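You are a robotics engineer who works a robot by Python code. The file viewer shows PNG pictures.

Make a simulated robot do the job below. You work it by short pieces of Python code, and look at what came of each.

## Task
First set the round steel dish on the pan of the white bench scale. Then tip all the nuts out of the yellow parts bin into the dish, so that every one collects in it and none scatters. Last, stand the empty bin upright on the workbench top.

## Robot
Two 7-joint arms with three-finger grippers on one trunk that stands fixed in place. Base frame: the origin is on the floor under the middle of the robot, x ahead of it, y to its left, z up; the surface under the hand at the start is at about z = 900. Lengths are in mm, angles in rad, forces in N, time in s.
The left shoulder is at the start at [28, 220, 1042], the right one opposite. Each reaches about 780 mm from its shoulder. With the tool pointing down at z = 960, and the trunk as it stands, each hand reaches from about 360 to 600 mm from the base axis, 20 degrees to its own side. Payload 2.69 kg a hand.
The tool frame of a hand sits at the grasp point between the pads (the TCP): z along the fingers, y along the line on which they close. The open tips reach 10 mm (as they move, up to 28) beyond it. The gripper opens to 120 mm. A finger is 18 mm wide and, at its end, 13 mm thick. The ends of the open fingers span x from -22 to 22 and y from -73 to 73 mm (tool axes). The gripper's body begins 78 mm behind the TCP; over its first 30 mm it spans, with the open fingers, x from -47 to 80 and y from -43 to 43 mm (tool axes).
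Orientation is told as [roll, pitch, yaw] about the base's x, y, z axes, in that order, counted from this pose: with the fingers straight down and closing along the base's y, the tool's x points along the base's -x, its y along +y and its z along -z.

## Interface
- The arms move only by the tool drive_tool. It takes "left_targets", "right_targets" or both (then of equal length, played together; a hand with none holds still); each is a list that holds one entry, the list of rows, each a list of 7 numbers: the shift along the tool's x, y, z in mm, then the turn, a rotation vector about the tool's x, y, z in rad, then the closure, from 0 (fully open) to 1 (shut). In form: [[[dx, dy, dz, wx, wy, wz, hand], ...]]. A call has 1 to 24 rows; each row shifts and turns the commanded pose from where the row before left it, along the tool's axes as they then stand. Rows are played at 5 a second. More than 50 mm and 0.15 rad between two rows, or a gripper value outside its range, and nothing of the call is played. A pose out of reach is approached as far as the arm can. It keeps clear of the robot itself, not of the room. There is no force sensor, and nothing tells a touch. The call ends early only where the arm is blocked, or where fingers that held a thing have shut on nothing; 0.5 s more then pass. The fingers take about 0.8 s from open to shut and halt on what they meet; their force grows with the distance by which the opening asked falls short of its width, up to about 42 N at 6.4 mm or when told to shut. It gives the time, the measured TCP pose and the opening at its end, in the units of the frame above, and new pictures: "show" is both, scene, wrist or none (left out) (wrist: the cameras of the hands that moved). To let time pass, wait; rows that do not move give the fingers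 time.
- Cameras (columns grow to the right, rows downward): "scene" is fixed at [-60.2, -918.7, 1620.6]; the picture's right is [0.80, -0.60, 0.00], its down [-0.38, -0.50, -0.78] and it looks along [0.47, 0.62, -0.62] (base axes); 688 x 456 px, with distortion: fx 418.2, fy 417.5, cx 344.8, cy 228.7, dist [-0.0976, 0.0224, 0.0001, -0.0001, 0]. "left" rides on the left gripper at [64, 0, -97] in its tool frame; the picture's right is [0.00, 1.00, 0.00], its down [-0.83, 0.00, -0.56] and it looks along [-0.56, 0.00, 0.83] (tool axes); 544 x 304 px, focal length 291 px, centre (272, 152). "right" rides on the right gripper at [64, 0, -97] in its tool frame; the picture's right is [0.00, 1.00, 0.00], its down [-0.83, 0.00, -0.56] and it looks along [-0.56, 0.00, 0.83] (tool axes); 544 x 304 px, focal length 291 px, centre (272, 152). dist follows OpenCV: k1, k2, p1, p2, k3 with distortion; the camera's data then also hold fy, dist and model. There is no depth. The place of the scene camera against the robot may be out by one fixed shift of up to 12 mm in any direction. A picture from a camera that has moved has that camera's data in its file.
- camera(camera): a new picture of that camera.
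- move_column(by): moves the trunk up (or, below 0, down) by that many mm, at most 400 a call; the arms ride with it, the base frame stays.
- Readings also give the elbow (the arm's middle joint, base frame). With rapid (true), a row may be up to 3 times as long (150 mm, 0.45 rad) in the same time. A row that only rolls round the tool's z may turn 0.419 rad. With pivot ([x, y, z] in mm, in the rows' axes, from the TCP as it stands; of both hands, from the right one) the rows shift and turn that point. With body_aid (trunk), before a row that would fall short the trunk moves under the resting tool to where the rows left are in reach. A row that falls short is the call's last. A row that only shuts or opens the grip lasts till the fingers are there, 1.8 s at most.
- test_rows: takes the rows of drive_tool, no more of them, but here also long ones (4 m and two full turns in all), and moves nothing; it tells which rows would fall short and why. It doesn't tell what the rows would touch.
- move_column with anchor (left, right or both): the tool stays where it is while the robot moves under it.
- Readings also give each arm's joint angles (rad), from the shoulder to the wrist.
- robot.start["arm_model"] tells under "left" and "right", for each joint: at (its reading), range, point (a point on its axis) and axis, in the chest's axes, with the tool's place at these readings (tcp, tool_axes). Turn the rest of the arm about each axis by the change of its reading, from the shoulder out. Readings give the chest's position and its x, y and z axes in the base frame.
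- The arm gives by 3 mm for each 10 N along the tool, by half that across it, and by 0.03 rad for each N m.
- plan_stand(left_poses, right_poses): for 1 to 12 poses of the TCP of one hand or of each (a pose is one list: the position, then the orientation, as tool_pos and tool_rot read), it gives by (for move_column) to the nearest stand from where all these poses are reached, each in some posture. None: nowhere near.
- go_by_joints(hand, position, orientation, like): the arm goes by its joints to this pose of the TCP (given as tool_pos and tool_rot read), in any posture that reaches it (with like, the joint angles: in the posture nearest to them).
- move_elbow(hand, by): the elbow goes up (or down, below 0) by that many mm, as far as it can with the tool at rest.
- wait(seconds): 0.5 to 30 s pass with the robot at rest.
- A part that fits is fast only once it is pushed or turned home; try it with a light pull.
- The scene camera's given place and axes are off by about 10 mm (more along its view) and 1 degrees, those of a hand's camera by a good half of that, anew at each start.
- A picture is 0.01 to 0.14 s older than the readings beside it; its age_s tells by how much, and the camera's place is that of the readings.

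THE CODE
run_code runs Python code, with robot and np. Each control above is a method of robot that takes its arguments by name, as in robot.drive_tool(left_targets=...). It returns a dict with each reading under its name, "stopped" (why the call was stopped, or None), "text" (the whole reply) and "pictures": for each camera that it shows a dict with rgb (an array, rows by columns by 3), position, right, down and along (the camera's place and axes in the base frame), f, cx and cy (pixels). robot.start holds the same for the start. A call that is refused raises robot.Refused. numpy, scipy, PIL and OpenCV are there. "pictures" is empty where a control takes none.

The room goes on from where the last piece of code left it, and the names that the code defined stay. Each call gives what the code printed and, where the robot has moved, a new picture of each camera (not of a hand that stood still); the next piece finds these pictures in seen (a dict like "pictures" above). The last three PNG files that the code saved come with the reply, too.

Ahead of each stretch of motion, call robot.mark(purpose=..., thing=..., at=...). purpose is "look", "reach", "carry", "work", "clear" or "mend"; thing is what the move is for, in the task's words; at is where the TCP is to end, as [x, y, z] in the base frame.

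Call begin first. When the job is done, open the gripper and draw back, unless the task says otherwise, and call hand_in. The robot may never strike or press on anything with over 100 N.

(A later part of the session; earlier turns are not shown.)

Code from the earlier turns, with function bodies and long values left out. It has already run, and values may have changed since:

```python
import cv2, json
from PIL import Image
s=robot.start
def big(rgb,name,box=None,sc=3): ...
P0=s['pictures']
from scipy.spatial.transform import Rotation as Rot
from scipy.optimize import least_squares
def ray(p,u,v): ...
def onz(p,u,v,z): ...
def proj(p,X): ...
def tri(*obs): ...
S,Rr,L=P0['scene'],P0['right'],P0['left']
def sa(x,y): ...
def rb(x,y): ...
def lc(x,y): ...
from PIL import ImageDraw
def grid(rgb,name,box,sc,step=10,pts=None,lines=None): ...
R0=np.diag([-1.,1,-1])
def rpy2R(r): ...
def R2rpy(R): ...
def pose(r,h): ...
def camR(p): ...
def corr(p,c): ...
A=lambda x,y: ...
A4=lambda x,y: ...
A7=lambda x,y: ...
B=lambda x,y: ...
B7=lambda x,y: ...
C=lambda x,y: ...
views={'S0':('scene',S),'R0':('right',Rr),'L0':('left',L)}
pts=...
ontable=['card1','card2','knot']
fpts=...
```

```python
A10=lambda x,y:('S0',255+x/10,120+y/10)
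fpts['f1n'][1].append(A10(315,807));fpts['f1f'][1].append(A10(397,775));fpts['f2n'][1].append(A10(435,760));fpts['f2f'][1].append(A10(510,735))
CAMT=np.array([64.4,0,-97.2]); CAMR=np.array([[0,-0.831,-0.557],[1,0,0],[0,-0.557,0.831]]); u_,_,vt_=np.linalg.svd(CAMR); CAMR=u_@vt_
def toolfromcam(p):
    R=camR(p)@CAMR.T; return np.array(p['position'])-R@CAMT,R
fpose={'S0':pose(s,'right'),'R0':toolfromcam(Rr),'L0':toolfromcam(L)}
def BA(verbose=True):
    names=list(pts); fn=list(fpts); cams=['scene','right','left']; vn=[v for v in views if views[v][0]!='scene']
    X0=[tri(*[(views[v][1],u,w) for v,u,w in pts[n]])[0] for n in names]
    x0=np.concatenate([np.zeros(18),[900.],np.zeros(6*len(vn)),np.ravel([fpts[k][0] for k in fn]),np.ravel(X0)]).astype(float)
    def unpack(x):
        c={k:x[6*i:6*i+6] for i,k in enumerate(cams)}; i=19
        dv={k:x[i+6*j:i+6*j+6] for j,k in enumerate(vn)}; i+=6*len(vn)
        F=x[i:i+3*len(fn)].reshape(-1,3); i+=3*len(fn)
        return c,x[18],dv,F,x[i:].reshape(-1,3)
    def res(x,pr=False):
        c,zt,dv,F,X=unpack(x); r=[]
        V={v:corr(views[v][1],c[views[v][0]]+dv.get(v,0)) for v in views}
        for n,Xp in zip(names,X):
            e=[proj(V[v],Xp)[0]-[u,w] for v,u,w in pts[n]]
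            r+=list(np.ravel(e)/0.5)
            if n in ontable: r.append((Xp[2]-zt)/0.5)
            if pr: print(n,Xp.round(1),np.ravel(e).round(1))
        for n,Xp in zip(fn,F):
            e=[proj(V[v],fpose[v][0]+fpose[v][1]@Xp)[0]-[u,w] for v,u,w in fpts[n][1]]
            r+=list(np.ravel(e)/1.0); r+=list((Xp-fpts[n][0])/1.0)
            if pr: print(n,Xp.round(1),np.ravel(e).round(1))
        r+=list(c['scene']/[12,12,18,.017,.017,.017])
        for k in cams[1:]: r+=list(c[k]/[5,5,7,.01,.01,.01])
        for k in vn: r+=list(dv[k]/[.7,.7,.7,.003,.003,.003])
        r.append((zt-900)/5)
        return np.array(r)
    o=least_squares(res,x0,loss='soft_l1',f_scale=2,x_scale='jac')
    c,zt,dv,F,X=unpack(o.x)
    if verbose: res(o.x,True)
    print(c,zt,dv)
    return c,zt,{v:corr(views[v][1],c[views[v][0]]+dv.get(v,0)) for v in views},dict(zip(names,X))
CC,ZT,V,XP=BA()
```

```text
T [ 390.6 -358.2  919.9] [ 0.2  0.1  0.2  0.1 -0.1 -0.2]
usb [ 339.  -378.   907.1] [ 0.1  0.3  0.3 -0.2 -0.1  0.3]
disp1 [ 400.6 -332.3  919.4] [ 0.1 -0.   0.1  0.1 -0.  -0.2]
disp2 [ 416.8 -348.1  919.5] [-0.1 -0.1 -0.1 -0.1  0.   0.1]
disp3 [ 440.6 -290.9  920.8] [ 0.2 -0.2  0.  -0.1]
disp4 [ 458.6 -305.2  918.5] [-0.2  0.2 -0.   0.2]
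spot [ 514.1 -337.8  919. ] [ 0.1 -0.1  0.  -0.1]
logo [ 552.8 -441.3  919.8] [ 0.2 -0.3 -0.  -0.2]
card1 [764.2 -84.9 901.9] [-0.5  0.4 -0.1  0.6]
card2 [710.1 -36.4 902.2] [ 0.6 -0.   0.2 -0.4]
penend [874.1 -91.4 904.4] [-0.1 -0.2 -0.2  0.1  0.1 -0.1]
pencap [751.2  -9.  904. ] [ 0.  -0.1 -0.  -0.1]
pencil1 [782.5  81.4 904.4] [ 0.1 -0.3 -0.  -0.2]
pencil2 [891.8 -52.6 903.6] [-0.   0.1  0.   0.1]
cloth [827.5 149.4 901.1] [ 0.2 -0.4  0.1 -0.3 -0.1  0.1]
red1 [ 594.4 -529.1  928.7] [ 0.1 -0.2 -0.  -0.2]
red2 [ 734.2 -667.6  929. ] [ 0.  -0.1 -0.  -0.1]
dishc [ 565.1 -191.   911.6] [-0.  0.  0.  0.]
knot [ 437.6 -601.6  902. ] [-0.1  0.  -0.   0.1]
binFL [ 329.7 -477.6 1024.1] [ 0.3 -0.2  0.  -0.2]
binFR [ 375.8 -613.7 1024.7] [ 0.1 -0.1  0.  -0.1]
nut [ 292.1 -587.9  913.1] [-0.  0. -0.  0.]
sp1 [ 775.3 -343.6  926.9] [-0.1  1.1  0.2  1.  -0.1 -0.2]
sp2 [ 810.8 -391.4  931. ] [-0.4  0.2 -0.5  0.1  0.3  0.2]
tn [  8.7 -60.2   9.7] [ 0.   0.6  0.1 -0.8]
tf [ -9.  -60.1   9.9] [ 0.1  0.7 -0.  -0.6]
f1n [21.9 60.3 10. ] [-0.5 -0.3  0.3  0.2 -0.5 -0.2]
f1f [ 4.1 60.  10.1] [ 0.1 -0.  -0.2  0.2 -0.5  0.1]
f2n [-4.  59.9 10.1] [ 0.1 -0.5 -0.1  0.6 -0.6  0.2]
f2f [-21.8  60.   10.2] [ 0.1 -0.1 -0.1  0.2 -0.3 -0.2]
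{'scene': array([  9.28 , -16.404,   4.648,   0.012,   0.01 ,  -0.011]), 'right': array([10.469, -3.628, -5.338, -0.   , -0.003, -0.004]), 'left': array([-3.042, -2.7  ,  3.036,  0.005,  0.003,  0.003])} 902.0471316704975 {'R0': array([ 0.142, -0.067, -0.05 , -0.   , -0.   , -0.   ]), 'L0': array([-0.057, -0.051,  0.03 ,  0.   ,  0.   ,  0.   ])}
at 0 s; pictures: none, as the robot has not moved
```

```python
def Z(o,z): return onz(V[o[0]],o[1],o[2],z)
C10=lambda x,y:('L0',130+x/10,150+y/10)
rim=[C10(143,540),C10(170,430),C10(250,330),C10(380,268),C10(510,253),C10(680,272),C10(860,355),C10(965,443),C10(1030,600),C10(990,735),C10(850,850),C10(650,890),C10(450,858),C10(250,745),C10(170,630),
A(230,508),A(300,518),A(360,555),A(382,600),A(350,655),A(290,679),A(230,685),A(160,677),B(1013,600),B(1040,665),B(1130,697),B(1040,535),B(1100,487)]
def fitc(obs,z0,zfix=False):
    def r(x): return [np.linalg.norm(Z(o,z0 if zfix else x[2])[:2]-x[:2])-x[3] for o in obs]
    o=least_squares(r,[565,-191,z0,70]); return o.x,np.round(o.fun,1)
print(fitc(rim,945))
fl=[C10(270,420),C10(290,520),C10(380,630),C10(550,715),C10(680,725),C10(850,700),C10(960,600),C10(990,520),A(230,566),A(300,577),A(350,620),A(160,578),B(1025,580),B(1060,625),B(1140,640)]
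print(fitc(fl,910))
print('outer bottom',[np.linalg.norm(Z(o,902)[:2]-[565,-191]) for o in [C10(590,188),C10(450,207),C10(800,235),A(230,714)]])
for n,o in dict(BL=A7(48,645),BR=A7(565,988),FL=A7(572,62),FR=A7(1040,288),flangeL=A7(603,76),flangeR=A7(1005,270)).items(): print(n,Z(o,1024.4))
for n,o in dict(BLb=A7(105,915),FLb=B7(1403,378)).items(): print(n,Z(o,902))
for n,o in dict(FLin=A7(570,345),FRin=B7(783,587)).items(): print(n,Z(o,905))
for z in [950,960,970,980]: print(z,[Z(o,z) for o in [A7(600,212),A7(955,400),B7(652,738),B7(1205,545)]])
sc=[B(790,160),B(497,435),B(497,478),B(712,627),B(762,627),B(1055,418),B(1058,372),B(845,160)]
print(np.array([Z(o,919.5) for o in sc]))
for o in [A7(552,545),A7(705,627),A7(487,680),A7(630,758),A7(395,773)]: print(Z(o,913))
```

```text
(array([ 564.505, -191.317,  940.188,   74.343]), array([-0.6, -1.9, -1.3, -0.9, -1.3, -0.9, -1.4, -0.3, -0.5, -1.3, -0.4,  0.6,  1. ,  0.9, -0.8,  2.1,  2. , -1. , -0.8,  0. ,  0.1,  1.6,  6. ,
       -1.3, -0.7, -0.4, -0.1,  1.4]))
(array([ 564.77 , -190.829,  911.987,   63.047]), array([-0.5,  0.1,  0.5,  0.9, -1.1,  1.2, -0.3,  0.2, -1.1,  0.7, -1. ,  0.4,  0.1,  0.5, -0.7]))
outer bottom [np.float64(57.35460247186513), np.float64(58.916438889130205), np.float64(58.02269020001034), np.float64(51.83792027518545)]
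BL [ 113.407 -550.544 1024.4  ]
BR [ 158.463 -688.177 1024.4  ]
FL [ 328.427 -476.825 1024.4  ]
FR [ 376.402 -614.078 1024.4  ]
flangeL [ 332.076 -486.231 1024.4  ]
flangeR [ 373.321 -604.164 1024.4  ]
BLb [ 115.552 -555.598  902.   ]
FLb [ 327.346 -480.657  902.   ]
FLin [ 327.252 -483.622  905.   ]
FRin [ 369.149 -611.523  905.   ]
950 [array([ 342.467, -476.637,  950.   ]), array([ 379.551, -591.322,  950.   ]), array([ 381.893, -619.219,  950.   ]), array([ 343.711, -507.971,  950.   ])]
960 [array([ 336.782, -483.053,  960.   ]), array([ 373.321, -596.053,  960.   ]), array([ 377.25 , -612.501,  960.   ]), array([ 340.151, -504.41 ,  960.   ])]
970 [array([ 331.096, -489.47 ,  970.   ]), array([ 367.091, -600.784,  970.   ]), array([ 372.607, -605.783,  970.   ]), array([ 336.591, -500.85 ,  970.   ])]
980 [array([ 325.411, -495.886,  980.   ]), array([ 360.86 , -605.515,  980.   ]), array([ 367.963, -599.064,  980.   ]), array([ 333.032, -497.289,  980.   ])]
[[ 362.754 -373.509  919.5  ]
 [ 492.191 -502.399  919.5  ]
 [ 516.58  -505.701  919.5  ]
 [ 611.958 -408.515  919.5  ]
 [ 611.68  -382.92   919.5  ]
 [ 480.663 -253.987  919.5  ]
 [ 456.699 -256.533  919.5  ]
 [ 362.596 -352.621  919.5  ]]
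[ 274.704 -541.091  913.   ]
[ 292.186 -587.858  913.   ]
[ 233.481 -564.683  913.   ]
[ 249.805 -606.61   913.   ]
[ 196.746 -572.44   913.   ]
at 0 s; pictures: none, as the robot has not moved
```

```python
AM=s['arm_model']
def chest(r): return np.array(r['chest position']),np.array(r['chest axes']).T
def rodr(a,t):
    K=np.array([[0,-a[2],a[1]],[a[2],0,-a[0]],[-a[1],a[0],0]]);return np.eye(3)+np.sin(t)*K+(1-np.cos(t))*K@K
class Arm:
    def __init__(s_,h):
        m=AM[h]; s_.q0=np.array(m['at']); s_.rng=np.array(m['range']); s_.p=np.array(m['point']); a=np.array(m['axis']); s_.a=a/np.linalg.norm(a,axis=1)[:,None]
        s_.t=np.array(m['tcp']); M=np.array(m['tool_axes']).T; u,_,vt=np.linalg.svd(M); s_.R=u@vt
    def fk(s_,q,ch):
        t,R=ch[0].copy(),ch[1].copy(); P=[];Ax=[]
        for i in range(7):
            P.append(t+R@s_.p[i]);Ax.append(R@s_.a[i])
            Q=rodr(s_.a[i],q[i]-s_.q0[i]); t=t+R@(s_.p[i]-Q@s_.p[i]); R=R@Q
        return t+R@s_.t,R@s_.R,np.array(P),np.array(Ax)
    def ik(s_,t,R,q,ch,n=40,k=0.15):
        q=np.array(q,float); mid=s_.rng.mean(1); half=(s_.rng[:,1]-s_.rng[:,0])/2
        for it in range(n):
            tt,RR,P,Ax=s_.fk(q,ch)
            e=np.concatenate([(t-tt)/300,Rot.from_matrix(R@RR.T).as_rotvec()])
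            if it>=4 and np.linalg.norm(e)<2e-3: break
            J=np.vstack([np.cross(Ax,tt-P).T/300,Ax.T])
            Ji=J.T@np.linalg.inv(J@J.T+1e-3*np.eye(6))
            dq=Ji@e
            if it<n-8: dq+=(np.eye(7)-Ji@J)@(-k*((q-mid)/half)**5)
            m=np.abs(dq).max()
            if m>0.3:dq*=0.3/m
            q=np.clip(q+dq,s_.rng[:,0],s_.rng[:,1])
        return q,np.linalg.norm(e),P
    def margin(s_,q): return np.minimum(q-s_.rng[:,0],s_.rng[:,1]-q).min()
AR,AL=Arm('right'),Arm('left'); CH=chest(s)
print(AR.fk(np.array(s['right_joint angles']),CH)[:3]); print(AL.fk(np.array(s['left_joint angles']),CH)[2])
print('bottle base',Z(A(1100,800),902),'green tray',[Z(('S0',)+p,930) for p in [(462,360),(564,367),(468,455)]],'red',Z(A(800,1250),929))
print('bench edge',[Z(('S0',)+p,902) for p in [(354,120),(260,455),(505,131),(626,455)]])
print(Z(B(975,0),902),Z(B(1185,260),902))
```

```text
(array([ 289.637, -393.172, 1203.339]), array([[-1.   ,  0.001,  0.001],
       [ 0.001,  1.   ,  0.001],
       [-0.001,  0.001, -1.   ]]), array([[  27.796, -153.9  , 1042.086],
       [  27.796, -219.9  , 1042.086],
       [  66.319, -202.451, 1118.556],
       [ 164.418, -188.773, 1298.981],
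       [ 210.318, -243.997, 1354.101],
       [ 289.504, -393.334, 1423.74 ],
       [ 289.558, -393.269, 1368.711]]))
[[  27.796  154.5   1042.086]
 [  27.796  220.5   1042.086]
 [  66.847  211.079 1119.65 ]
 [ 162.362  161.759 1295.138]
 [ 203.983  105.124 1352.309]
 [ 277.063  -46.089 1424.447]
 [ 277.075  -46.183 1369.419]]
bottle base [ 833.101 -535.146  902.   ] green tray [array([ 441.707, -674.639,  930.   ]), array([ 591.264, -813.592,  930.   ]), array([ 305.839, -806.045,  930.   ])] red [ 483.154 -634.992  929.   ]
bench edge [array([1033.944,  420.287,  902.   ]), array([  36.225, -586.644,  902.   ]), array([1497.159,  -31.401,  902.   ]), array([ 539.143, -981.706,  902.   ])]
[ 308.079 -306.82   902.   ] [ 411.796 -206.519  902.   ]
at 0 s; pictures: none, as the robot has not moved
```

```python
import time, itertools
def Rz(a): return Rot.from_euler('z',a).as_matrix()
BO=np.array([244.3,-582.4,902.]); BYAW=np.radians(18.9); BLx,BWy,BH=114.,72.5,122.5
DC=np.array([495.,-388.,919.5]); DRIM=38.2
def grasp_in_bin(wall,pos,alpha,flip,depth=12):
    n={'L':np.array([0,1.,0]),'R':np.array([0,-1.,0]),'B':np.array([-1.,0,0])}[wall]
    a=np.array([1.,0,0]) if wall!='B' else np.array([0,-1.,0])
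    t=n*((BWy if wall!='B' else BLx)-1.5)+a*pos+np.array([0,0,BH-depth])
    z=np.array([0,0,-1.])*np.cos(alpha)+a*np.sin(alpha); y=n*flip
    return t,np.stack([np.cross(y,z),y,z],1)
def binpose(rho,az,th):
    d=np.array([np.cos(rho),np.sin(rho),0]); tip=np.array([np.sign(d[0])*BLx,np.sign(d[1])*BWy,BH])
    R=Rz(az-rho)@rodr(np.cross([0,0,1.],d),th)
    u=np.array([np.cos(az),np.sin(az),0])
    zt=DC[2]+DRIM+15+max(BH*np.cos(th),-20)
    p=np.array([DC[0],DC[1],zt])+u*5
    return p-R@tip,R
t0=time.time(); out=[]
q_s=np.array(s['right_joint angles'])
for wall,pos,al,flip in itertools.product('LRB',[0],[-30,0,30],[1,-1]):
    g=grasp_in_bin(wall,pos,np.radians(al),flip)
    tg=BO+Rz(BYAW)@g[0];Rg=Rz(BYAW)@g[1]
    best=None
    for q7 in [-2.5,-1,1,2.5]:
        q,e,P=AR.ik(tg,Rg,[2.2,0.6,-1.2,1.2,0.3,-1.6,q7],CH,60)
        if e<0.01 and (best is None or AR.margin(q)>AR.margin(best)): best=q
    if best is None: print('no',wall,al,flip); continue
    for rho in [45,-45,135,-135]:
        for dy in [-90,-60,-30,0,30,60,90,120]:
            q=best.copy(); az=BYAW+np.radians(rho+dy); mm=9;zmin=1e9;ok=0;db=1e9
            for th in [20,45,70,90,105,120,130,140]:
                a_=az-np.radians(dy)*max(0,1-th/80)
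                b,Rb=binpose(np.radians(rho),a_,np.radians(th))
                q,e,P=AR.ik(b+Rb@g[0],Rb@g[1],q,CH,20)
                if e>0.01: break
                ok=th;mm=min(mm,AR.margin(q));zmin=min(zmin,P[5,2]);db=min(db,np.linalg.norm(P[5,:2]-[833,-535]))
            if ok>=130: out.append((wall,al,flip,rho,dy,ok,round(mm,2),round(zmin),round(db),P[5].round(),P[3].round(),best.round(1),q.round(1)))
print(time.time()-t0)
for o in sorted(out,key=lambda o:-o[7])[:45]: print(*o)
```

```text
no B -30 1
no B -30 -1
3.0022811889648438
L 30 -1 45 90 140 0.0 918 499 [ 208. -423.  918.] [ 184. -420. 1187.] [ 2.6  0.2 -1.8  1.9  1.2 -1.8  0.7] [ 2.7  0.7 -0.6  2.2  2.3 -2.  -2.7]
L 30 -1 45 120 140 0.14 918 472 [ 264. -562.  918.] [ 172. -452. 1147.] [ 2.6  0.2 -1.8  1.9  1.2 -1.8  0.7] [ 2.6  0.9 -0.6  1.6  1.8 -1.9 -2.2]
R 30 -1 -45 -90 140 0.05 918 496 [ 247. -536.  918.] [ 147. -461. 1158.] [ 2.8  0.6 -1.5  1.1  1.  -1.6 -1.9] [ 2.8  0.9 -0.6  1.7  1.5 -1.9 -0.1]
R 30 -1 -45 -60 140 0.0 918 468 [ 354. -640.  918.] [ 166. -477. 1023.] [ 2.8  0.6 -1.5  1.1  1.  -1.6 -1.9] [ 1.9  1.1  0.8  0.7  1.  -2.   0.7]
B 30 1 45 120 140 0.01 902 499 [ 286. -590.  902.] [  79. -508. 1055.] [ 2.5  0.1 -1.9  2.   1.4 -1.2  2. ] [ 2.7  1.4  0.1  1.4  1.4 -2.  -0.6]
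L 30 1 -135 -30 140 0.0 883 463 [ 274. -418.  883.] [  83. -507. 1052.] [ 2.9  0.2 -1.6  1.9  1.  -1.5 -2.3] [ 2.6  1.4  0.2  2.   1.7 -1.9 -2.3]
L 30 1 -135 0 140 0.02 883 467 [ 318. -524.  883.] [ 119. -497. 1063.] [ 2.9  0.2 -1.6  1.9  1.  -1.5 -2.3] [ 2.4  1.3  0.3  1.5  1.7 -1.9 -1.4]
L 30 1 -135 30 140 0.01 883 426 [ 410. -594.  883.] [ 216. -437.  986.] [ 2.9  0.2 -1.6  1.9  1.  -1.5 -2.3] [ 1.7  0.9  0.8  0.5  1.9 -1.9 -0.4]
L 30 -1 -135 30 140 0.0 883 426 [ 410. -594.  883.] [ 215. -438.  986.] [ 2.6  0.2 -1.8  1.9  1.2 -1.8  0.7] [ 1.7  0.9  0.8  0.5  1.9 -1.9  2.7]
L 0 -1 45 120 140 0.0 846 441 [ 299. -481.  846.] [ 167. -474. 1082.] [ 2.3  0.  -1.9  1.8  1.1 -1.7  0.9] [ 2.3  1.1  0.   1.6  2.  -2.  -2.4]
B 0 -1 135 30 140 0.0 827 395 [ 320. -450.  827.] [ 191. -462. 1064.] [ 2.4  0.4 -1.9  1.5  1.1 -1.7 -0.8] [ 2.2  1.   0.2  1.6  2.  -2.  -2.5]
B 0 -1 135 60 140 0.06 827 388 [ 374. -530.  827.] [ 208. -450. 1025.] [ 2.4  0.4 -1.9  1.5  1.1 -1.7 -0.8] [ 1.9  0.9  0.4  1.1  1.9 -1.9 -1.8]
B 0 -1 -135 -60 140 0.0 827 425 [ 313. -350.  827.] [ 193. -462. 1042.] [ 2.4  0.4 -1.9  1.5  1.1 -1.7 -0.8] [ 2.   1.   0.5  1.9  1.9 -1.9 -1.3]
B 0 -1 -135 -30 140 0.01 827 423 [ 318. -446.  827.] [ 171. -475. 1052.] [ 2.4  0.4 -1.9  1.5  1.1 -1.7 -0.8] [ 2.1  1.1  0.3  1.6  1.6 -1.9 -0.7]
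B 0 -1 -135 0 140 0.0 827 421 [ 371. -527.  827.] [ 180. -467. 1009.] [ 2.4  0.4 -1.9  1.5  1.1 -1.7 -0.8] [ 1.8  1.1  0.7  1.1  1.3 -2.   0.1]
L 30 -1 135 30 140 0.0 818 431 [ 372. -395.  818.] [ 202. -454. 1020.] [ 2.6  0.2 -1.8  1.9  1.2 -1.8  0.7] [ 1.8  1.   0.7  1.5  1.4 -2.  -1.2]
L 30 -1 135 60 140 0.0 818 430 [ 392. -455.  818.] [ 172. -465.  975.] [ 2.6  0.2 -1.8  1.9  1.2 -1.8  0.7] [ 1.5  1.1  1.3  1.2  1.1 -2.  -0.5]
R 30 1 -135 -60 140 0.0 818 391 [ 373. -398.  818.] [ 168. -469.  979.] [ 2.9  0.6 -1.5  1.1  1.  -1.6  1.2] [ 1.5  1.1  1.3  1.5  1.9 -2.   0.5]
R 30 1 -135 -30 140 0.06 818 383 [ 394. -458.  818.] [ 202. -452. 1009.] [ 2.9  0.6 -1.5  1.1  1.  -1.6  1.2] [ 1.8  1.   0.8  1.2  2.1 -1.9  1.3]
R 30 1 -135 0 140 0.19 818 375 [ 442. -499.  818.] [ 236. -412.  970.] [ 2.9  0.6 -1.5  1.1  1.  -1.6  1.2] [ 1.6  0.8  0.8  0.7  2.  -1.8  2. ]
R 30 -1 -135 -60 140 0.0 818 391 [ 373. -398.  818.] [ 168. -469.  980.] [ 2.8  0.6 -1.5  1.1  1.  -1.6 -1.9] [ 1.5  1.1  1.3  1.5  1.9 -2.  -2.6]
R 30 -1 -135 -30 140 0.04 818 383 [ 394. -458.  818.] [ 205. -451. 1011.] [ 2.8  0.6 -1.5  1.1  1.  -1.6 -1.9] [ 1.8  1.   0.7  1.2  2.1 -2.  -1.9]
R 30 -1 -135 0 140 0.19 818 375 [ 442. -499.  818.] [ 237. -411.  971.] [ 2.8  0.6 -1.5  1.1  1.  -1.6 -1.9] [ 1.6  0.8  0.8  0.7  2.1 -1.8 -1.2]
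B 30 1 135 90 140 0.0 799 413 [ 426. -466.  799.] [ 233. -420.  983.] [ 2.5  0.1 -1.9  2.   1.4 -1.2  2. ] [ 1.7  0.8  0.7  0.9  2.  -1.9  1.8]
B 30 -1 135 90 140 0.01 799 413 [ 426. -466.  799.] [ 235. -418.  985.] [ 2.4  0.2 -1.9  2.   1.4 -1.2 -1.1] [ 1.7  0.8  0.7  0.9  2.1 -1.9 -1.3]
at 0 s; pictures: none, as the robot has not moved
```

```python
t0=time.time(); out=[]
seeds=[[2.4,0.4,-1.8,1.5,1.0,-1.6],[1.0,1.4,1.2,1.5,-1.0,-1.6],[1.0,1.4,1.2,1.5,1.5,1.6],[2.4,0.4,-1.8,1.5,-2.0,1.6],[0.3,1.8,0.5,1.5,1.0,1.4],[1.8,1.2,2.2,1.2,-1,-1.2]]
G=[('L',-55,35),('R',-55,35),('B',25,25),('B',-25,-25),('B',0,0)]
for (wall,pos,al),flip in itertools.product(G,[1,-1]):
    g=grasp_in_bin(wall,pos,np.radians(al),flip)
    tg=BO+Rz(BYAW)@g[0];Rg=Rz(BYAW)@g[1]
    sols=[]
    for sd in seeds:
      for q7 in [-2,0,2]:
        q,e,P=AR.ik(tg,Rg,sd+[q7],CH,60)
        if e<0.01 and not any((np.sign(q[[2,5]])==np.sign(o[[2,5]])).all() and abs(q[6]-o[6])<2 for o in sols): sols.append(q)
    print(wall,pos,al,flip,[o.round(1) for o in sols])
    for best in sols:
      for rho in [25,45,60,-25,-45,-60]:
        for dy in range(-120,121,20):
            q=best.copy(); az=BYAW+np.radians(rho+dy); mm=9;zmin=1e9;ok=0
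            b1,R1=binpose(np.radians(rho),az,np.radians(70))
            t1,Rt1=b1+R1@g[0],R1@g[1]
            d=np.array([np.cos(np.radians(rho)),np.sin(np.radians(rho)),0])
            path=[(0,tg+(t1-tg)*f+np.array([0,0,60*(1-f)]),Rz(BYAW+np.radians(dy)*f)@rodr(np.cross([0,0,1.],d),np.radians(70)*f*f)@g[1]) for f in [0.25,.5,.75]]
            for th in [70,85,100,115,130,140]:
                b,Rb=binpose(np.radians(rho),az,np.radians(th)); path.append((th,b+Rb@g[0],Rb@g[1]))
            for th,t_,R_ in path:
                q,e,P=AR.ik(t_,R_,q,CH,20)
                if e>0.01: break
                ok=th;Pl=P;ql=q
                if th<=130: mm=min(mm,AR.margin(q));zmin=min(zmin,P[5,2])
            if ok>=130: out.append((wall,pos,al,flip,rho,dy,ok,round(mm,2),round(zmin),Pl[5].round(),Pl[3].round(),best.round(1),ql.round(1)))
print(time.time()-t0,len(out))
for o in sorted([o for o in out if o[8]>960],key=lambda o:-o[7])[:70]: print(*o)
```

```text
L -55 35 1 [array([ 2.8,  0.3, -1.8,  1.8,  1.1, -1.7, -2.5]), array([ 1.3,  2.6,  2.1,  1.8, -0.6, -1.2, -1. ]), array([1.3, 2.6, 2.1, 1.8, 2.6, 1.2, 2.1]), array([ 2.6,  0.4, -1.9,  1.8, -1.9,  2. ,  0.5]), array([-0.7,  1. , -1.2,  1.8,  1.9,  2. ,  2.7])]
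L -55 35 -1 [array([ 2.6,  0.4, -1.9,  1.8,  1.2, -2. ,  0.5]), array([ 1.3,  2.6,  2.1,  1.8, -0.6, -1.2,  2.1]), array([ 1.5,  2.4,  2.1,  1.8,  2.4,  1.4, -0.8]), array([ 2.8,  0.4, -1.8,  1.8, -2. ,  1.8, -2.5]), array([-0.9,  1. , -1.1,  1.8,  1.9,  1.9, -0.5])]
R -55 35 1 [array([ 2.7,  0.8, -1.8,  1. ,  1.4, -1.9,  1. ]), array([ 0.7,  2.2,  2.1,  1. , -0.2, -1.4,  1.7]), array([ 1.4,  2. ,  2.3,  1. ,  2.1,  1.7, -1.1]), array([ 2.8,  0.8, -1.7,  1. , -1.9,  1.8, -2.1])]
R -55 35 -1 [array([ 2.8,  0.8, -1.7,  1. ,  1.2, -1.8, -2.1]), array([ 1.1,  2.1,  2.3,  1. , -0.7, -1.5, -1.2]), array([1.7, 1.9, 2.3, 1. , 1.9, 1.8, 2.1]), array([ 2.6,  0.8, -1.8,  1. , -1.7,  1.9,  1. ])]
B 25 25 1 [array([ 2.3,  0.3, -2. ,  1.8,  1.5, -1.5,  2.1]), array([ 1.5,  2.2,  2.3,  1.8, -1.6, -1.7, -2.2]), array([1.5, 2.2, 2.3, 1.8, 1.6, 1.6, 0.9]), array([ 2.3,  0.3, -2. ,  1.8, -1.7,  1.4, -1. ])]
B 25 25 -1 [array([ 2.3,  0.3, -1.9,  1.8,  1.4, -1.4, -1. ]), array([ 1.3,  2.3,  2.3,  1.8, -1.5, -1.5,  0.9]), array([ 1.5,  2.2,  2.3,  1.8,  1.5,  1.7, -2.2]), array([ 2.3,  0.3, -2. ,  1.8, -1.7,  1.5,  2.1])]
B -25 -25 1 [array([ 2.5,  0.6, -1.8,  1.1,  0.8, -2. ,  2.5]), array([ 0.7,  2.2,  2.4,  1.1, -0.8, -2. , -2.7]), array([-0.1,  2.5,  1.8,  1.1,  0.1, -1.8,  3. ]), array([0.7, 2.2, 2.4, 1.1, 2.4, 2. , 0.5]), array([ 2.5,  0.6, -1.8,  1.1, -2.4,  2. , -0.6])]
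B -25 -25 -1 [array([ 2.5,  0.6, -1.8,  1.1,  0.8, -2. , -0.6]), array([ 0.5,  2.2,  2.3,  1.1, -0.6, -1.9,  0.4]), array([ 0.7,  2.2,  2.4,  1.1,  2.4,  2. , -2.7])]
B 0 0 1 [array([ 2.3,  0.5, -2. ,  1.5,  1.2, -1.8,  2.3]), array([ 1.3,  2.1,  2.4,  1.5, -1.3, -1.9, -2.4]), array([1.3, 2.1, 2.4, 1.5, 1.8, 1.9, 0.8]), array([ 2.4,  0.5, -2. ,  1.5, -2. ,  1.8, -0.8])]
B 0 0 -1 [array([ 2.4,  0.5, -2. ,  1.5,  1.1, -1.7, -0.8]), array([ 0.5,  2.6,  2.1,  1.5, -0.5, -1.3,  0.3]), array([ 1.3,  2.1,  2.4,  1.5,  1.8,  2. , -2.4]), array([ 2.3,  0.5, -2. ,  1.5, -1.9,  1.8,  2.3])]
18.811381340026855 40
L -55 35 1 -45 -100 140 0.05 1082 [ 201. -608. 1023.] [ 143. -426. 1214.] [ 2.8  0.3 -1.8  1.8  1.1 -1.7 -2.5] [ 2.9  0.7 -1.   1.6  1.8 -2.   0.2]
R -55 35 -1 -25 -120 140 0.04 1050 [ 207. -573.  996.] [ 146. -425. 1214.] [ 2.8  0.8 -1.7  1.   1.2 -1.8 -2.1] [ 2.9  0.7 -0.9  1.8  1.6 -2.   0.3]
B 25 25 1 25 120 140 0.04 991 [ 196. -397.  942.] [ 259. -142.  881.] [ 2.3  0.3 -2.   1.8 -1.7  1.4 -1. ] [ 1.2 -0.4 -1.6  2.4  1.7  1.7 -2.5]
B 0 0 1 45 100 140 0.04 981 [ 176. -409.  929.] [ 310. -179.  975.] [ 2.4  0.5 -2.   1.5 -2.   1.8 -0.8] [ 1.7 -0.2 -1.2  2.4  1.3  1.9 -2.2]
L -55 35 -1 45 100 140 0.02 1005 [ 174. -512.  959.] [ 166. -415. 1211.] [ 2.6  0.4 -1.9  1.8  1.2 -2.   0.5] [ 2.8  0.7 -0.9  2.1  2.  -2.  -2.3]
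R -55 35 -1 -45 -80 140 0.02 1005 [ 219. -594.  958.] [ 129. -460. 1175.] [ 2.8  0.8 -1.7  1.   1.2 -1.8 -2.1] [ 2.9  0.9 -0.8  1.6  1.4 -2.   0.1]
L -55 35 1 -45 -120 130 0.01 1082 [ 158. -485. 1082.] [ 182. -300. 1278.] [ 2.8  0.3 -1.8  1.8  1.1 -1.7 -2.5] [ 2.9  0.2 -1.2  2.2  2.1 -2.   0.1]
L -55 35 1 -45 -80 140 0.01 1082 [ 294. -696. 1023.] [ 158. -476. 1100.] [ 2.8  0.3 -1.8  1.8  1.1 -1.7 -2.5] [ 2.5  1.  -0.4  0.7  1.7 -1.9  0.8]
L -55 35 1 -60 -60 140 0.01 1053 [ 253. -668.  998.] [ 126. -477. 1141.] [ 2.8  0.3 -1.8  1.8  1.1 -1.7 -2.5] [ 2.8  1.  -0.6  1.1  1.6 -2.   0.3]
L -55 35 -1 25 120 140 0.01 1050 [ 154. -418.  996.] [ 178. -350. 1257.] [ 2.6  0.4 -1.9  1.8  1.2 -2.   0.5] [ 2.9  0.4 -0.9  2.5  2.3 -2.  -2.7]
L -55 35 -1 -45 -100 140 0.01 1082 [ 201. -608. 1023.] [ 147. -425. 1214.] [ 2.8  0.4 -1.8  1.8 -2.   1.8 -2.5] [ 2.9  0.7 -1.   1.6 -1.3  2.   0.2]
L -55 35 -1 -45 -80 140 0.01 1082 [ 294. -696. 1023.] [ 163. -472. 1101.] [ 2.8  0.4 -1.8  1.8 -2.   1.8 -2.5] [ 2.4  1.  -0.4  0.7 -1.4  2.   0.8]
R -55 35 1 -25 -120 140 0.01 1050 [ 207. -573.  996.] [ 148. -424. 1214.] [ 2.8  0.8 -1.7  1.  -1.9  1.8 -2.1] [ 2.9  0.7 -0.9  1.8 -1.6  2.   0.3]
R -55 35 -1 -25 -100 140 0.01 1050 [ 288. -660.  996.] [ 139. -477. 1127.] [ 2.8  0.8 -1.7  1.   1.2 -1.8 -2.1] [ 2.7  1.  -0.4  1.   1.3 -2.   0.7]
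B 0 0 -1 45 100 140 0.01 981 [ 176. -409.  929.] [ 312. -182.  983.] [ 2.3  0.5 -2.   1.5 -1.9  1.8  2.3] [ 1.7 -0.2 -1.2  2.4  1.3  1.9  1. ]
L -55 35 1 25 120 140 0.0 1050 [ 154. -418.  996.] [ 179. -349. 1256.] [ 2.6  0.4 -1.9  1.8 -1.9  2.   0.5] [ 2.9  0.4 -0.9  2.5 -0.9  2.  -2.7]
L -55 35 1 45 100 140 0.0 1005 [ 174. -512.  959.] [ 167. -414. 1211.] [ 2.6  0.4 -1.9  1.8 -1.9  2.   0.5] [ 2.8  0.7 -0.9  2.1 -1.1  2.  -2.3]
L -55 35 -1 -45 -120 130 0.0 1082 [ 158. -485. 1082.] [ 186. -298. 1276.] [ 2.8  0.4 -1.8  1.8 -2.   1.8 -2.5] [ 2.9  0.2 -1.2  2.2 -1.   2.   0.1]
L -55 35 -1 -60 -60 140 0.0 1053 [ 252. -668.  998.] [ 130. -475. 1142.] [ 2.8  0.4 -1.8  1.8 -2.   1.8 -2.5] [ 2.8  1.  -0.6  1.1 -1.5  2.   0.3]
R -55 35 1 -25 -100 140 0.0 1050 [ 288. -660.  996.] [ 142. -475. 1129.] [ 2.8  0.8 -1.7  1.  -1.9  1.8 -2.1] [ 2.7  1.  -0.5  1.  -1.8  2.   0.7]
R -55 35 1 -45 -80 140 0.0 1005 [ 219. -594.  959.] [ 131. -459. 1176.] [ 2.8  0.8 -1.7  1.  -1.9  1.8 -2.1] [ 2.9  0.9 -0.8  1.6 -1.7  2.   0.1]
R -55 35 1 -45 -60 130 0.0 1005 [ 306. -671. 1005.] [ 132. -487. 1101.] [ 2.8  0.8 -1.7  1.  -1.9  1.8 -2.1] [ 2.6  1.2 -0.1  0.9 -2.2  2.   0.6]
R -55 35 -1 -45 -60 140 0.0 1005 [ 306. -676.  959.] [ 129. -494. 1053.] [ 2.8  0.8 -1.7  1.   1.2 -1.8 -2.1] [ 2.2  1.3  0.5  0.8  0.9 -2.   0.8]
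at 0 s; pictures: none, as the robot has not moved
```

```python
def avg(cam,n=6):
    ps=[robot.camera(camera=cam)['pictures'][cam] for _ in range(n)]
    p=dict(ps[0]); p['rgb']=np.mean([q['rgb'] for q in ps],0); return p
Sa=avg('scene')
grid(np.clip(Sa['rgb']*1.5,0,255),'a.png',(278,355,378,440),14,0)
grid(np.clip(Sa['rgb']*1.5,0,255),'b.png',(340,290,430,370),14,0)
def ikm(arm,t,R,q,ch,n=14):
    q=np.array(q,float); mid=arm.rng.mean(1); half=(arm.rng[:,1]-arm.rng[:,0])/2
    for it in range(n):
        tt,RR,P,Ax=arm.fk(q,ch)
        e=np.concatenate([(t-tt)/300,Rot.from_matrix(R@RR.T).as_rotvec()])
        J=np.vstack([np.cross(Ax,tt-P).T/300,Ax.T]); Ji=J.T@np.linalg.inv(J@J.T+1e-3*np.eye(6)); dq=Ji@e
        if it<n-3:
            gr=np.exp(-(q-arm.rng[:,0])/0.15)-np.exp(-(arm.rng[:,1]-q)/0.15)
            dq+=(np.eye(7)-Ji@J)@gr*0.4
        m=np.abs(dq).max()
        if m>0.3:dq*=0.3/m
        q=np.clip(q+dq,arm.rng[:,0],arm.rng[:,1])
    return q,np.linalg.norm(e),P
t0=time.time(); out=[]
G=[('L',60,-35),('L',60,-25),('R',60,-35),('L',-55,35)]
for (wall,pos,al),flip in itertools.product(G,[1,-1]):
    g=grasp_in_bin(wall,pos,np.radians(al),flip)
    tg=BO+Rz(BYAW)@g[0];Rg=Rz(BYAW)@g[1]
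    sols=[]
    for q7 in [-2,0,2]:
        q,e,P=ikm(AR,tg,Rg,seeds[0]+[q7],CH,60)
        if e<0.01 and q[5]<0 and q[2]<0 and not any(abs(q[6]-o[6])<2 for o in sols): sols.append(q)
    print(wall,pos,al,flip,[o.round(2) for o in sols])
    for best in sols:
      for rho in ([-135,-120,-150,135] if pos>0 else [-45,-60]):
        for dy in range(-120,121,15):
            q=best.copy(); az=BYAW+np.radians(rho+dy); mm=9;zmin=1e9;ok=0
            b1,R1=binpose(np.radians(rho),az,np.radians(80))
            t1,Rt1=b1+R1@g[0],R1@g[1]
            d=np.array([np.cos(np.radians(rho)),np.sin(np.radians(rho)),0])
            path=[(0,tg+(t1-tg)*f+np.array([0,0,40*(1-f)]),Rz(BYAW+np.radians(dy)*f)@rodr(np.cross([0,0,1.],d),np.radians(80)*f**1.5)@g[1]) for f in [0.25,.5,.75]]
            for th in [80,90,100,115,130,140]:
                b,Rb=binpose(np.radians(rho),az,np.radians(th)); path.append((th,b+Rb@g[0],Rb@g[1]))
            for th,t_,R_ in path:
                q,e,P=ikm(AR,t_,R_,q,CH)
                if e>0.01: break
                ok=th;Pl=P;ql=q
                if th<=130: mm=min(mm,AR.margin(q));zmin=min(zmin,P[5,2])
            if ok>=130: out.append((wall,pos,al,flip,rho,dy,ok,round(mm,2),round(zmin),Pl[5].round(),Pl[3].round(),best.round(1),ql.round(1)))
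print(time.time()-t0,len(out))
for o in sorted([o for o in out if o[8]>960],key=lambda o:-o[7])[:70]: print(*o)
```

```text
L 60 -35 1 [array([ 2.3 , -0.14, -1.49,  1.41,  0.52, -1.6 , -1.62])]
L 60 -35 -1 [array([ 2.24, -0.14, -1.58,  1.41,  0.6 , -1.64,  1.46])]
L 60 -25 1 [array([ 2.37, -0.13, -1.51,  1.48,  0.63, -1.58, -1.69])]
L 60 -25 -1 [array([ 2.31, -0.13, -1.59,  1.48,  0.69, -1.61,  1.4 ])]
R 60 -35 1 []
R 60 -35 -1 []
L -55 35 1 [array([ 2.75,  0.36, -1.84,  1.84,  1.13, -1.78, -2.54])]
L -55 35 -1 [array([ 2.74,  0.36, -1.84,  1.84,  1.14, -1.79,  0.6 ])]
2.5084521770477295 5
L -55 35 1 -45 -90 140 0.09 1082 [ 244. -656. 1023.] [ 134. -460. 1172.] [ 2.7  0.4 -1.8  1.8  1.1 -1.8 -2.5] [ 2.9  0.9 -0.8  1.3  1.7 -1.9  0.4]
L -55 35 1 -45 -75 130 0.09 1082 [ 325. -695. 1082.] [ 175. -470. 1080.] [ 2.7  0.4 -1.8  1.8  1.1 -1.8 -2.5] [ 2.3  1.   0.   0.3  1.4 -1.9  1. ]
L -55 35 1 -45 -105 140 0.05 1082 [ 183. -582. 1023.] [ 142. -413. 1230.] [ 2.7  0.4 -1.8  1.8  1.1 -1.8 -2.5] [ 2.9  0.6 -1.1  1.8  1.9 -2.   0.1]
L -55 35 1 -60 -60 140 0.03 1053 [ 252. -668.  998.] [ 115. -482. 1138.] [ 2.7  0.4 -1.8  1.8  1.1 -1.8 -2.5] [ 2.9  1.1 -0.6  1.1  1.5 -1.9  0.3]
L -55 35 1 -45 -120 130 0.01 1082 [ 158. -485. 1082.] [ 174. -303. 1281.] [ 2.7  0.4 -1.8  1.8  1.1 -1.8 -2.5] [ 2.9  0.2 -1.2  2.2  2.1 -2.   0.1]
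at 0 s; pictures: a.png, b.png
```

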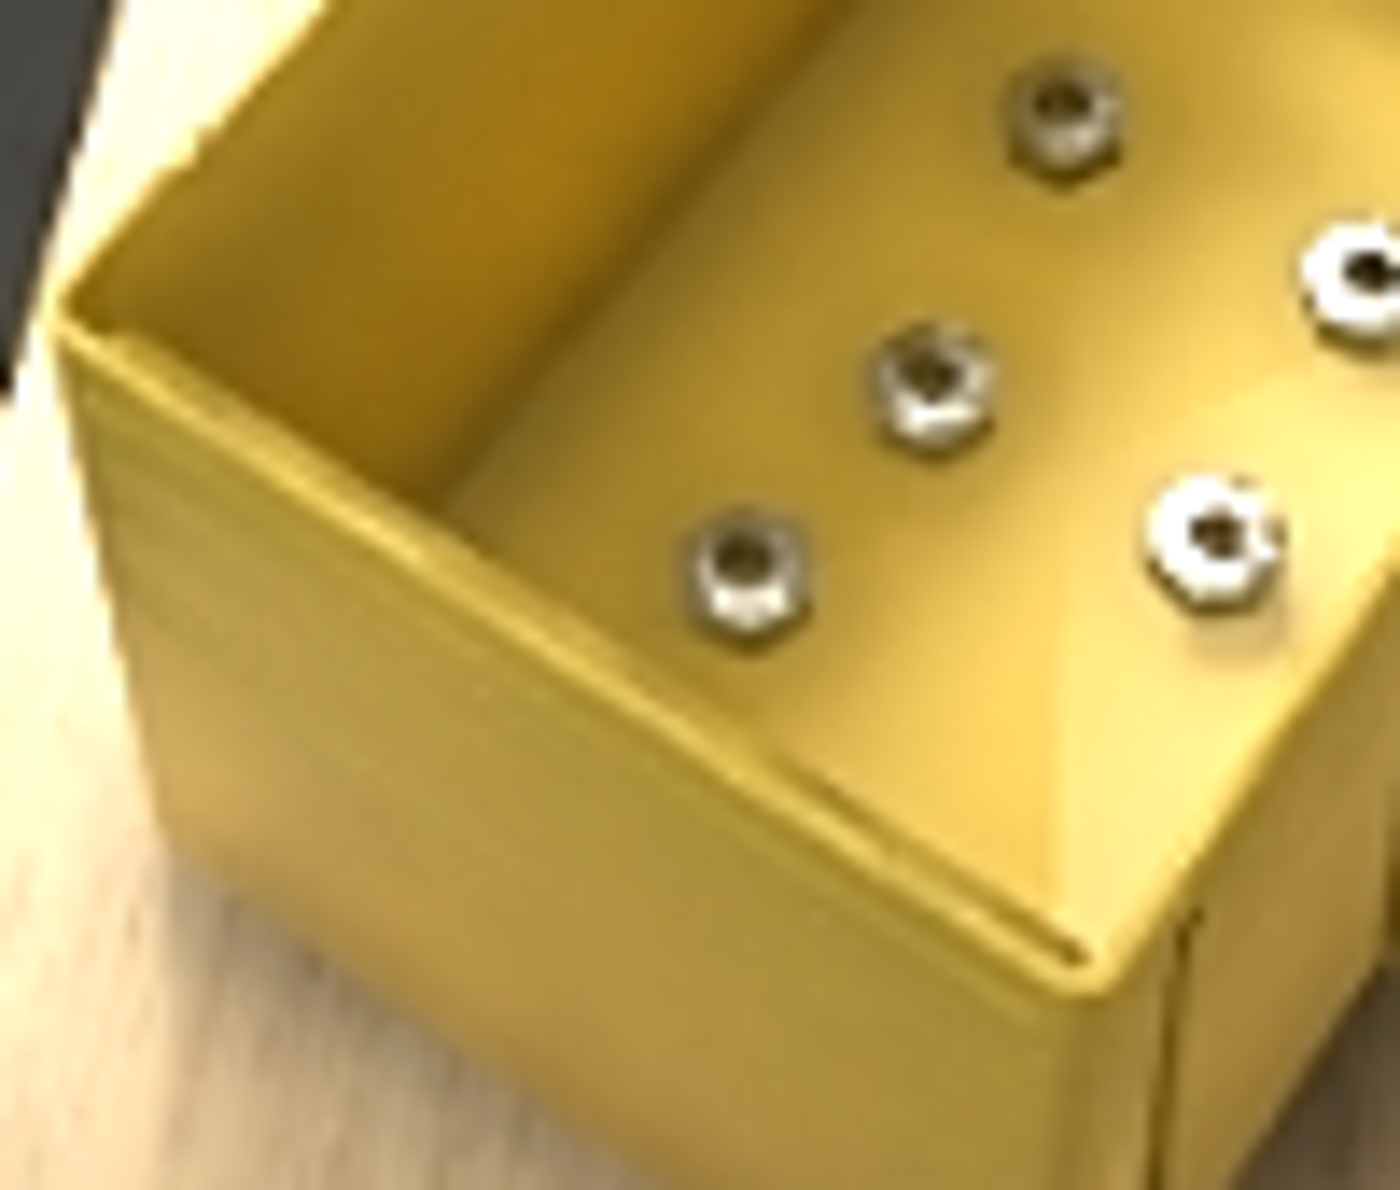

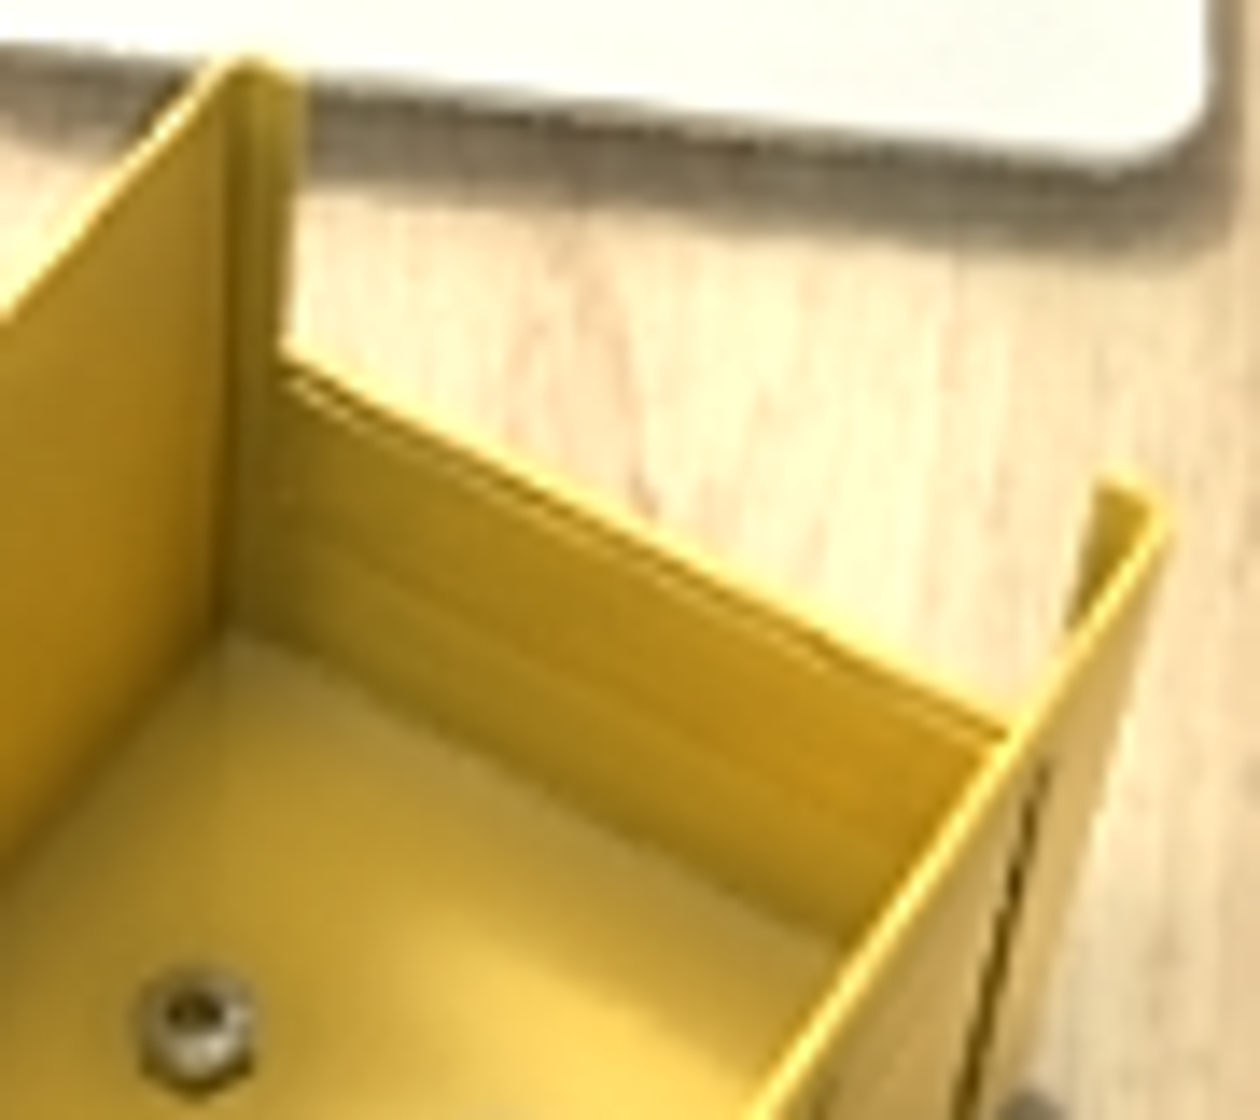

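```python
t_,R_,P_,Ax_=AR.fk(np.zeros(7),(np.zeros(3),np.eye(3)))
print(t_,R_,P_,Ax_,sep='\n')
```

```text
[  19.789 -220.296 -780.461]
[[-1.  0. -0.]
 [ 0.  1. -0.]
 [ 0. -0. -1.]]
[[  20.    -154.2      0.   ]
 [  20.    -220.2      0.   ]
 [  19.954 -220.197  -87.385]
 [  -8.389 -220.228 -291.247]
 [  19.876 -220.208 -377.246]
 [  19.851 -220.287 -560.061]
 [  19.834 -220.259 -615.089]]
[[ 0. -1.  0.]
 [-1.  0.  0.]
 [-0. -0. -1.]
 [-0.  1. -0.]
 [-0. -0. -1.]
 [ 0. -1.  0.]
 [-0. -0. -1.]]
at 0 s; pictures: none, as the robot has not moved
```

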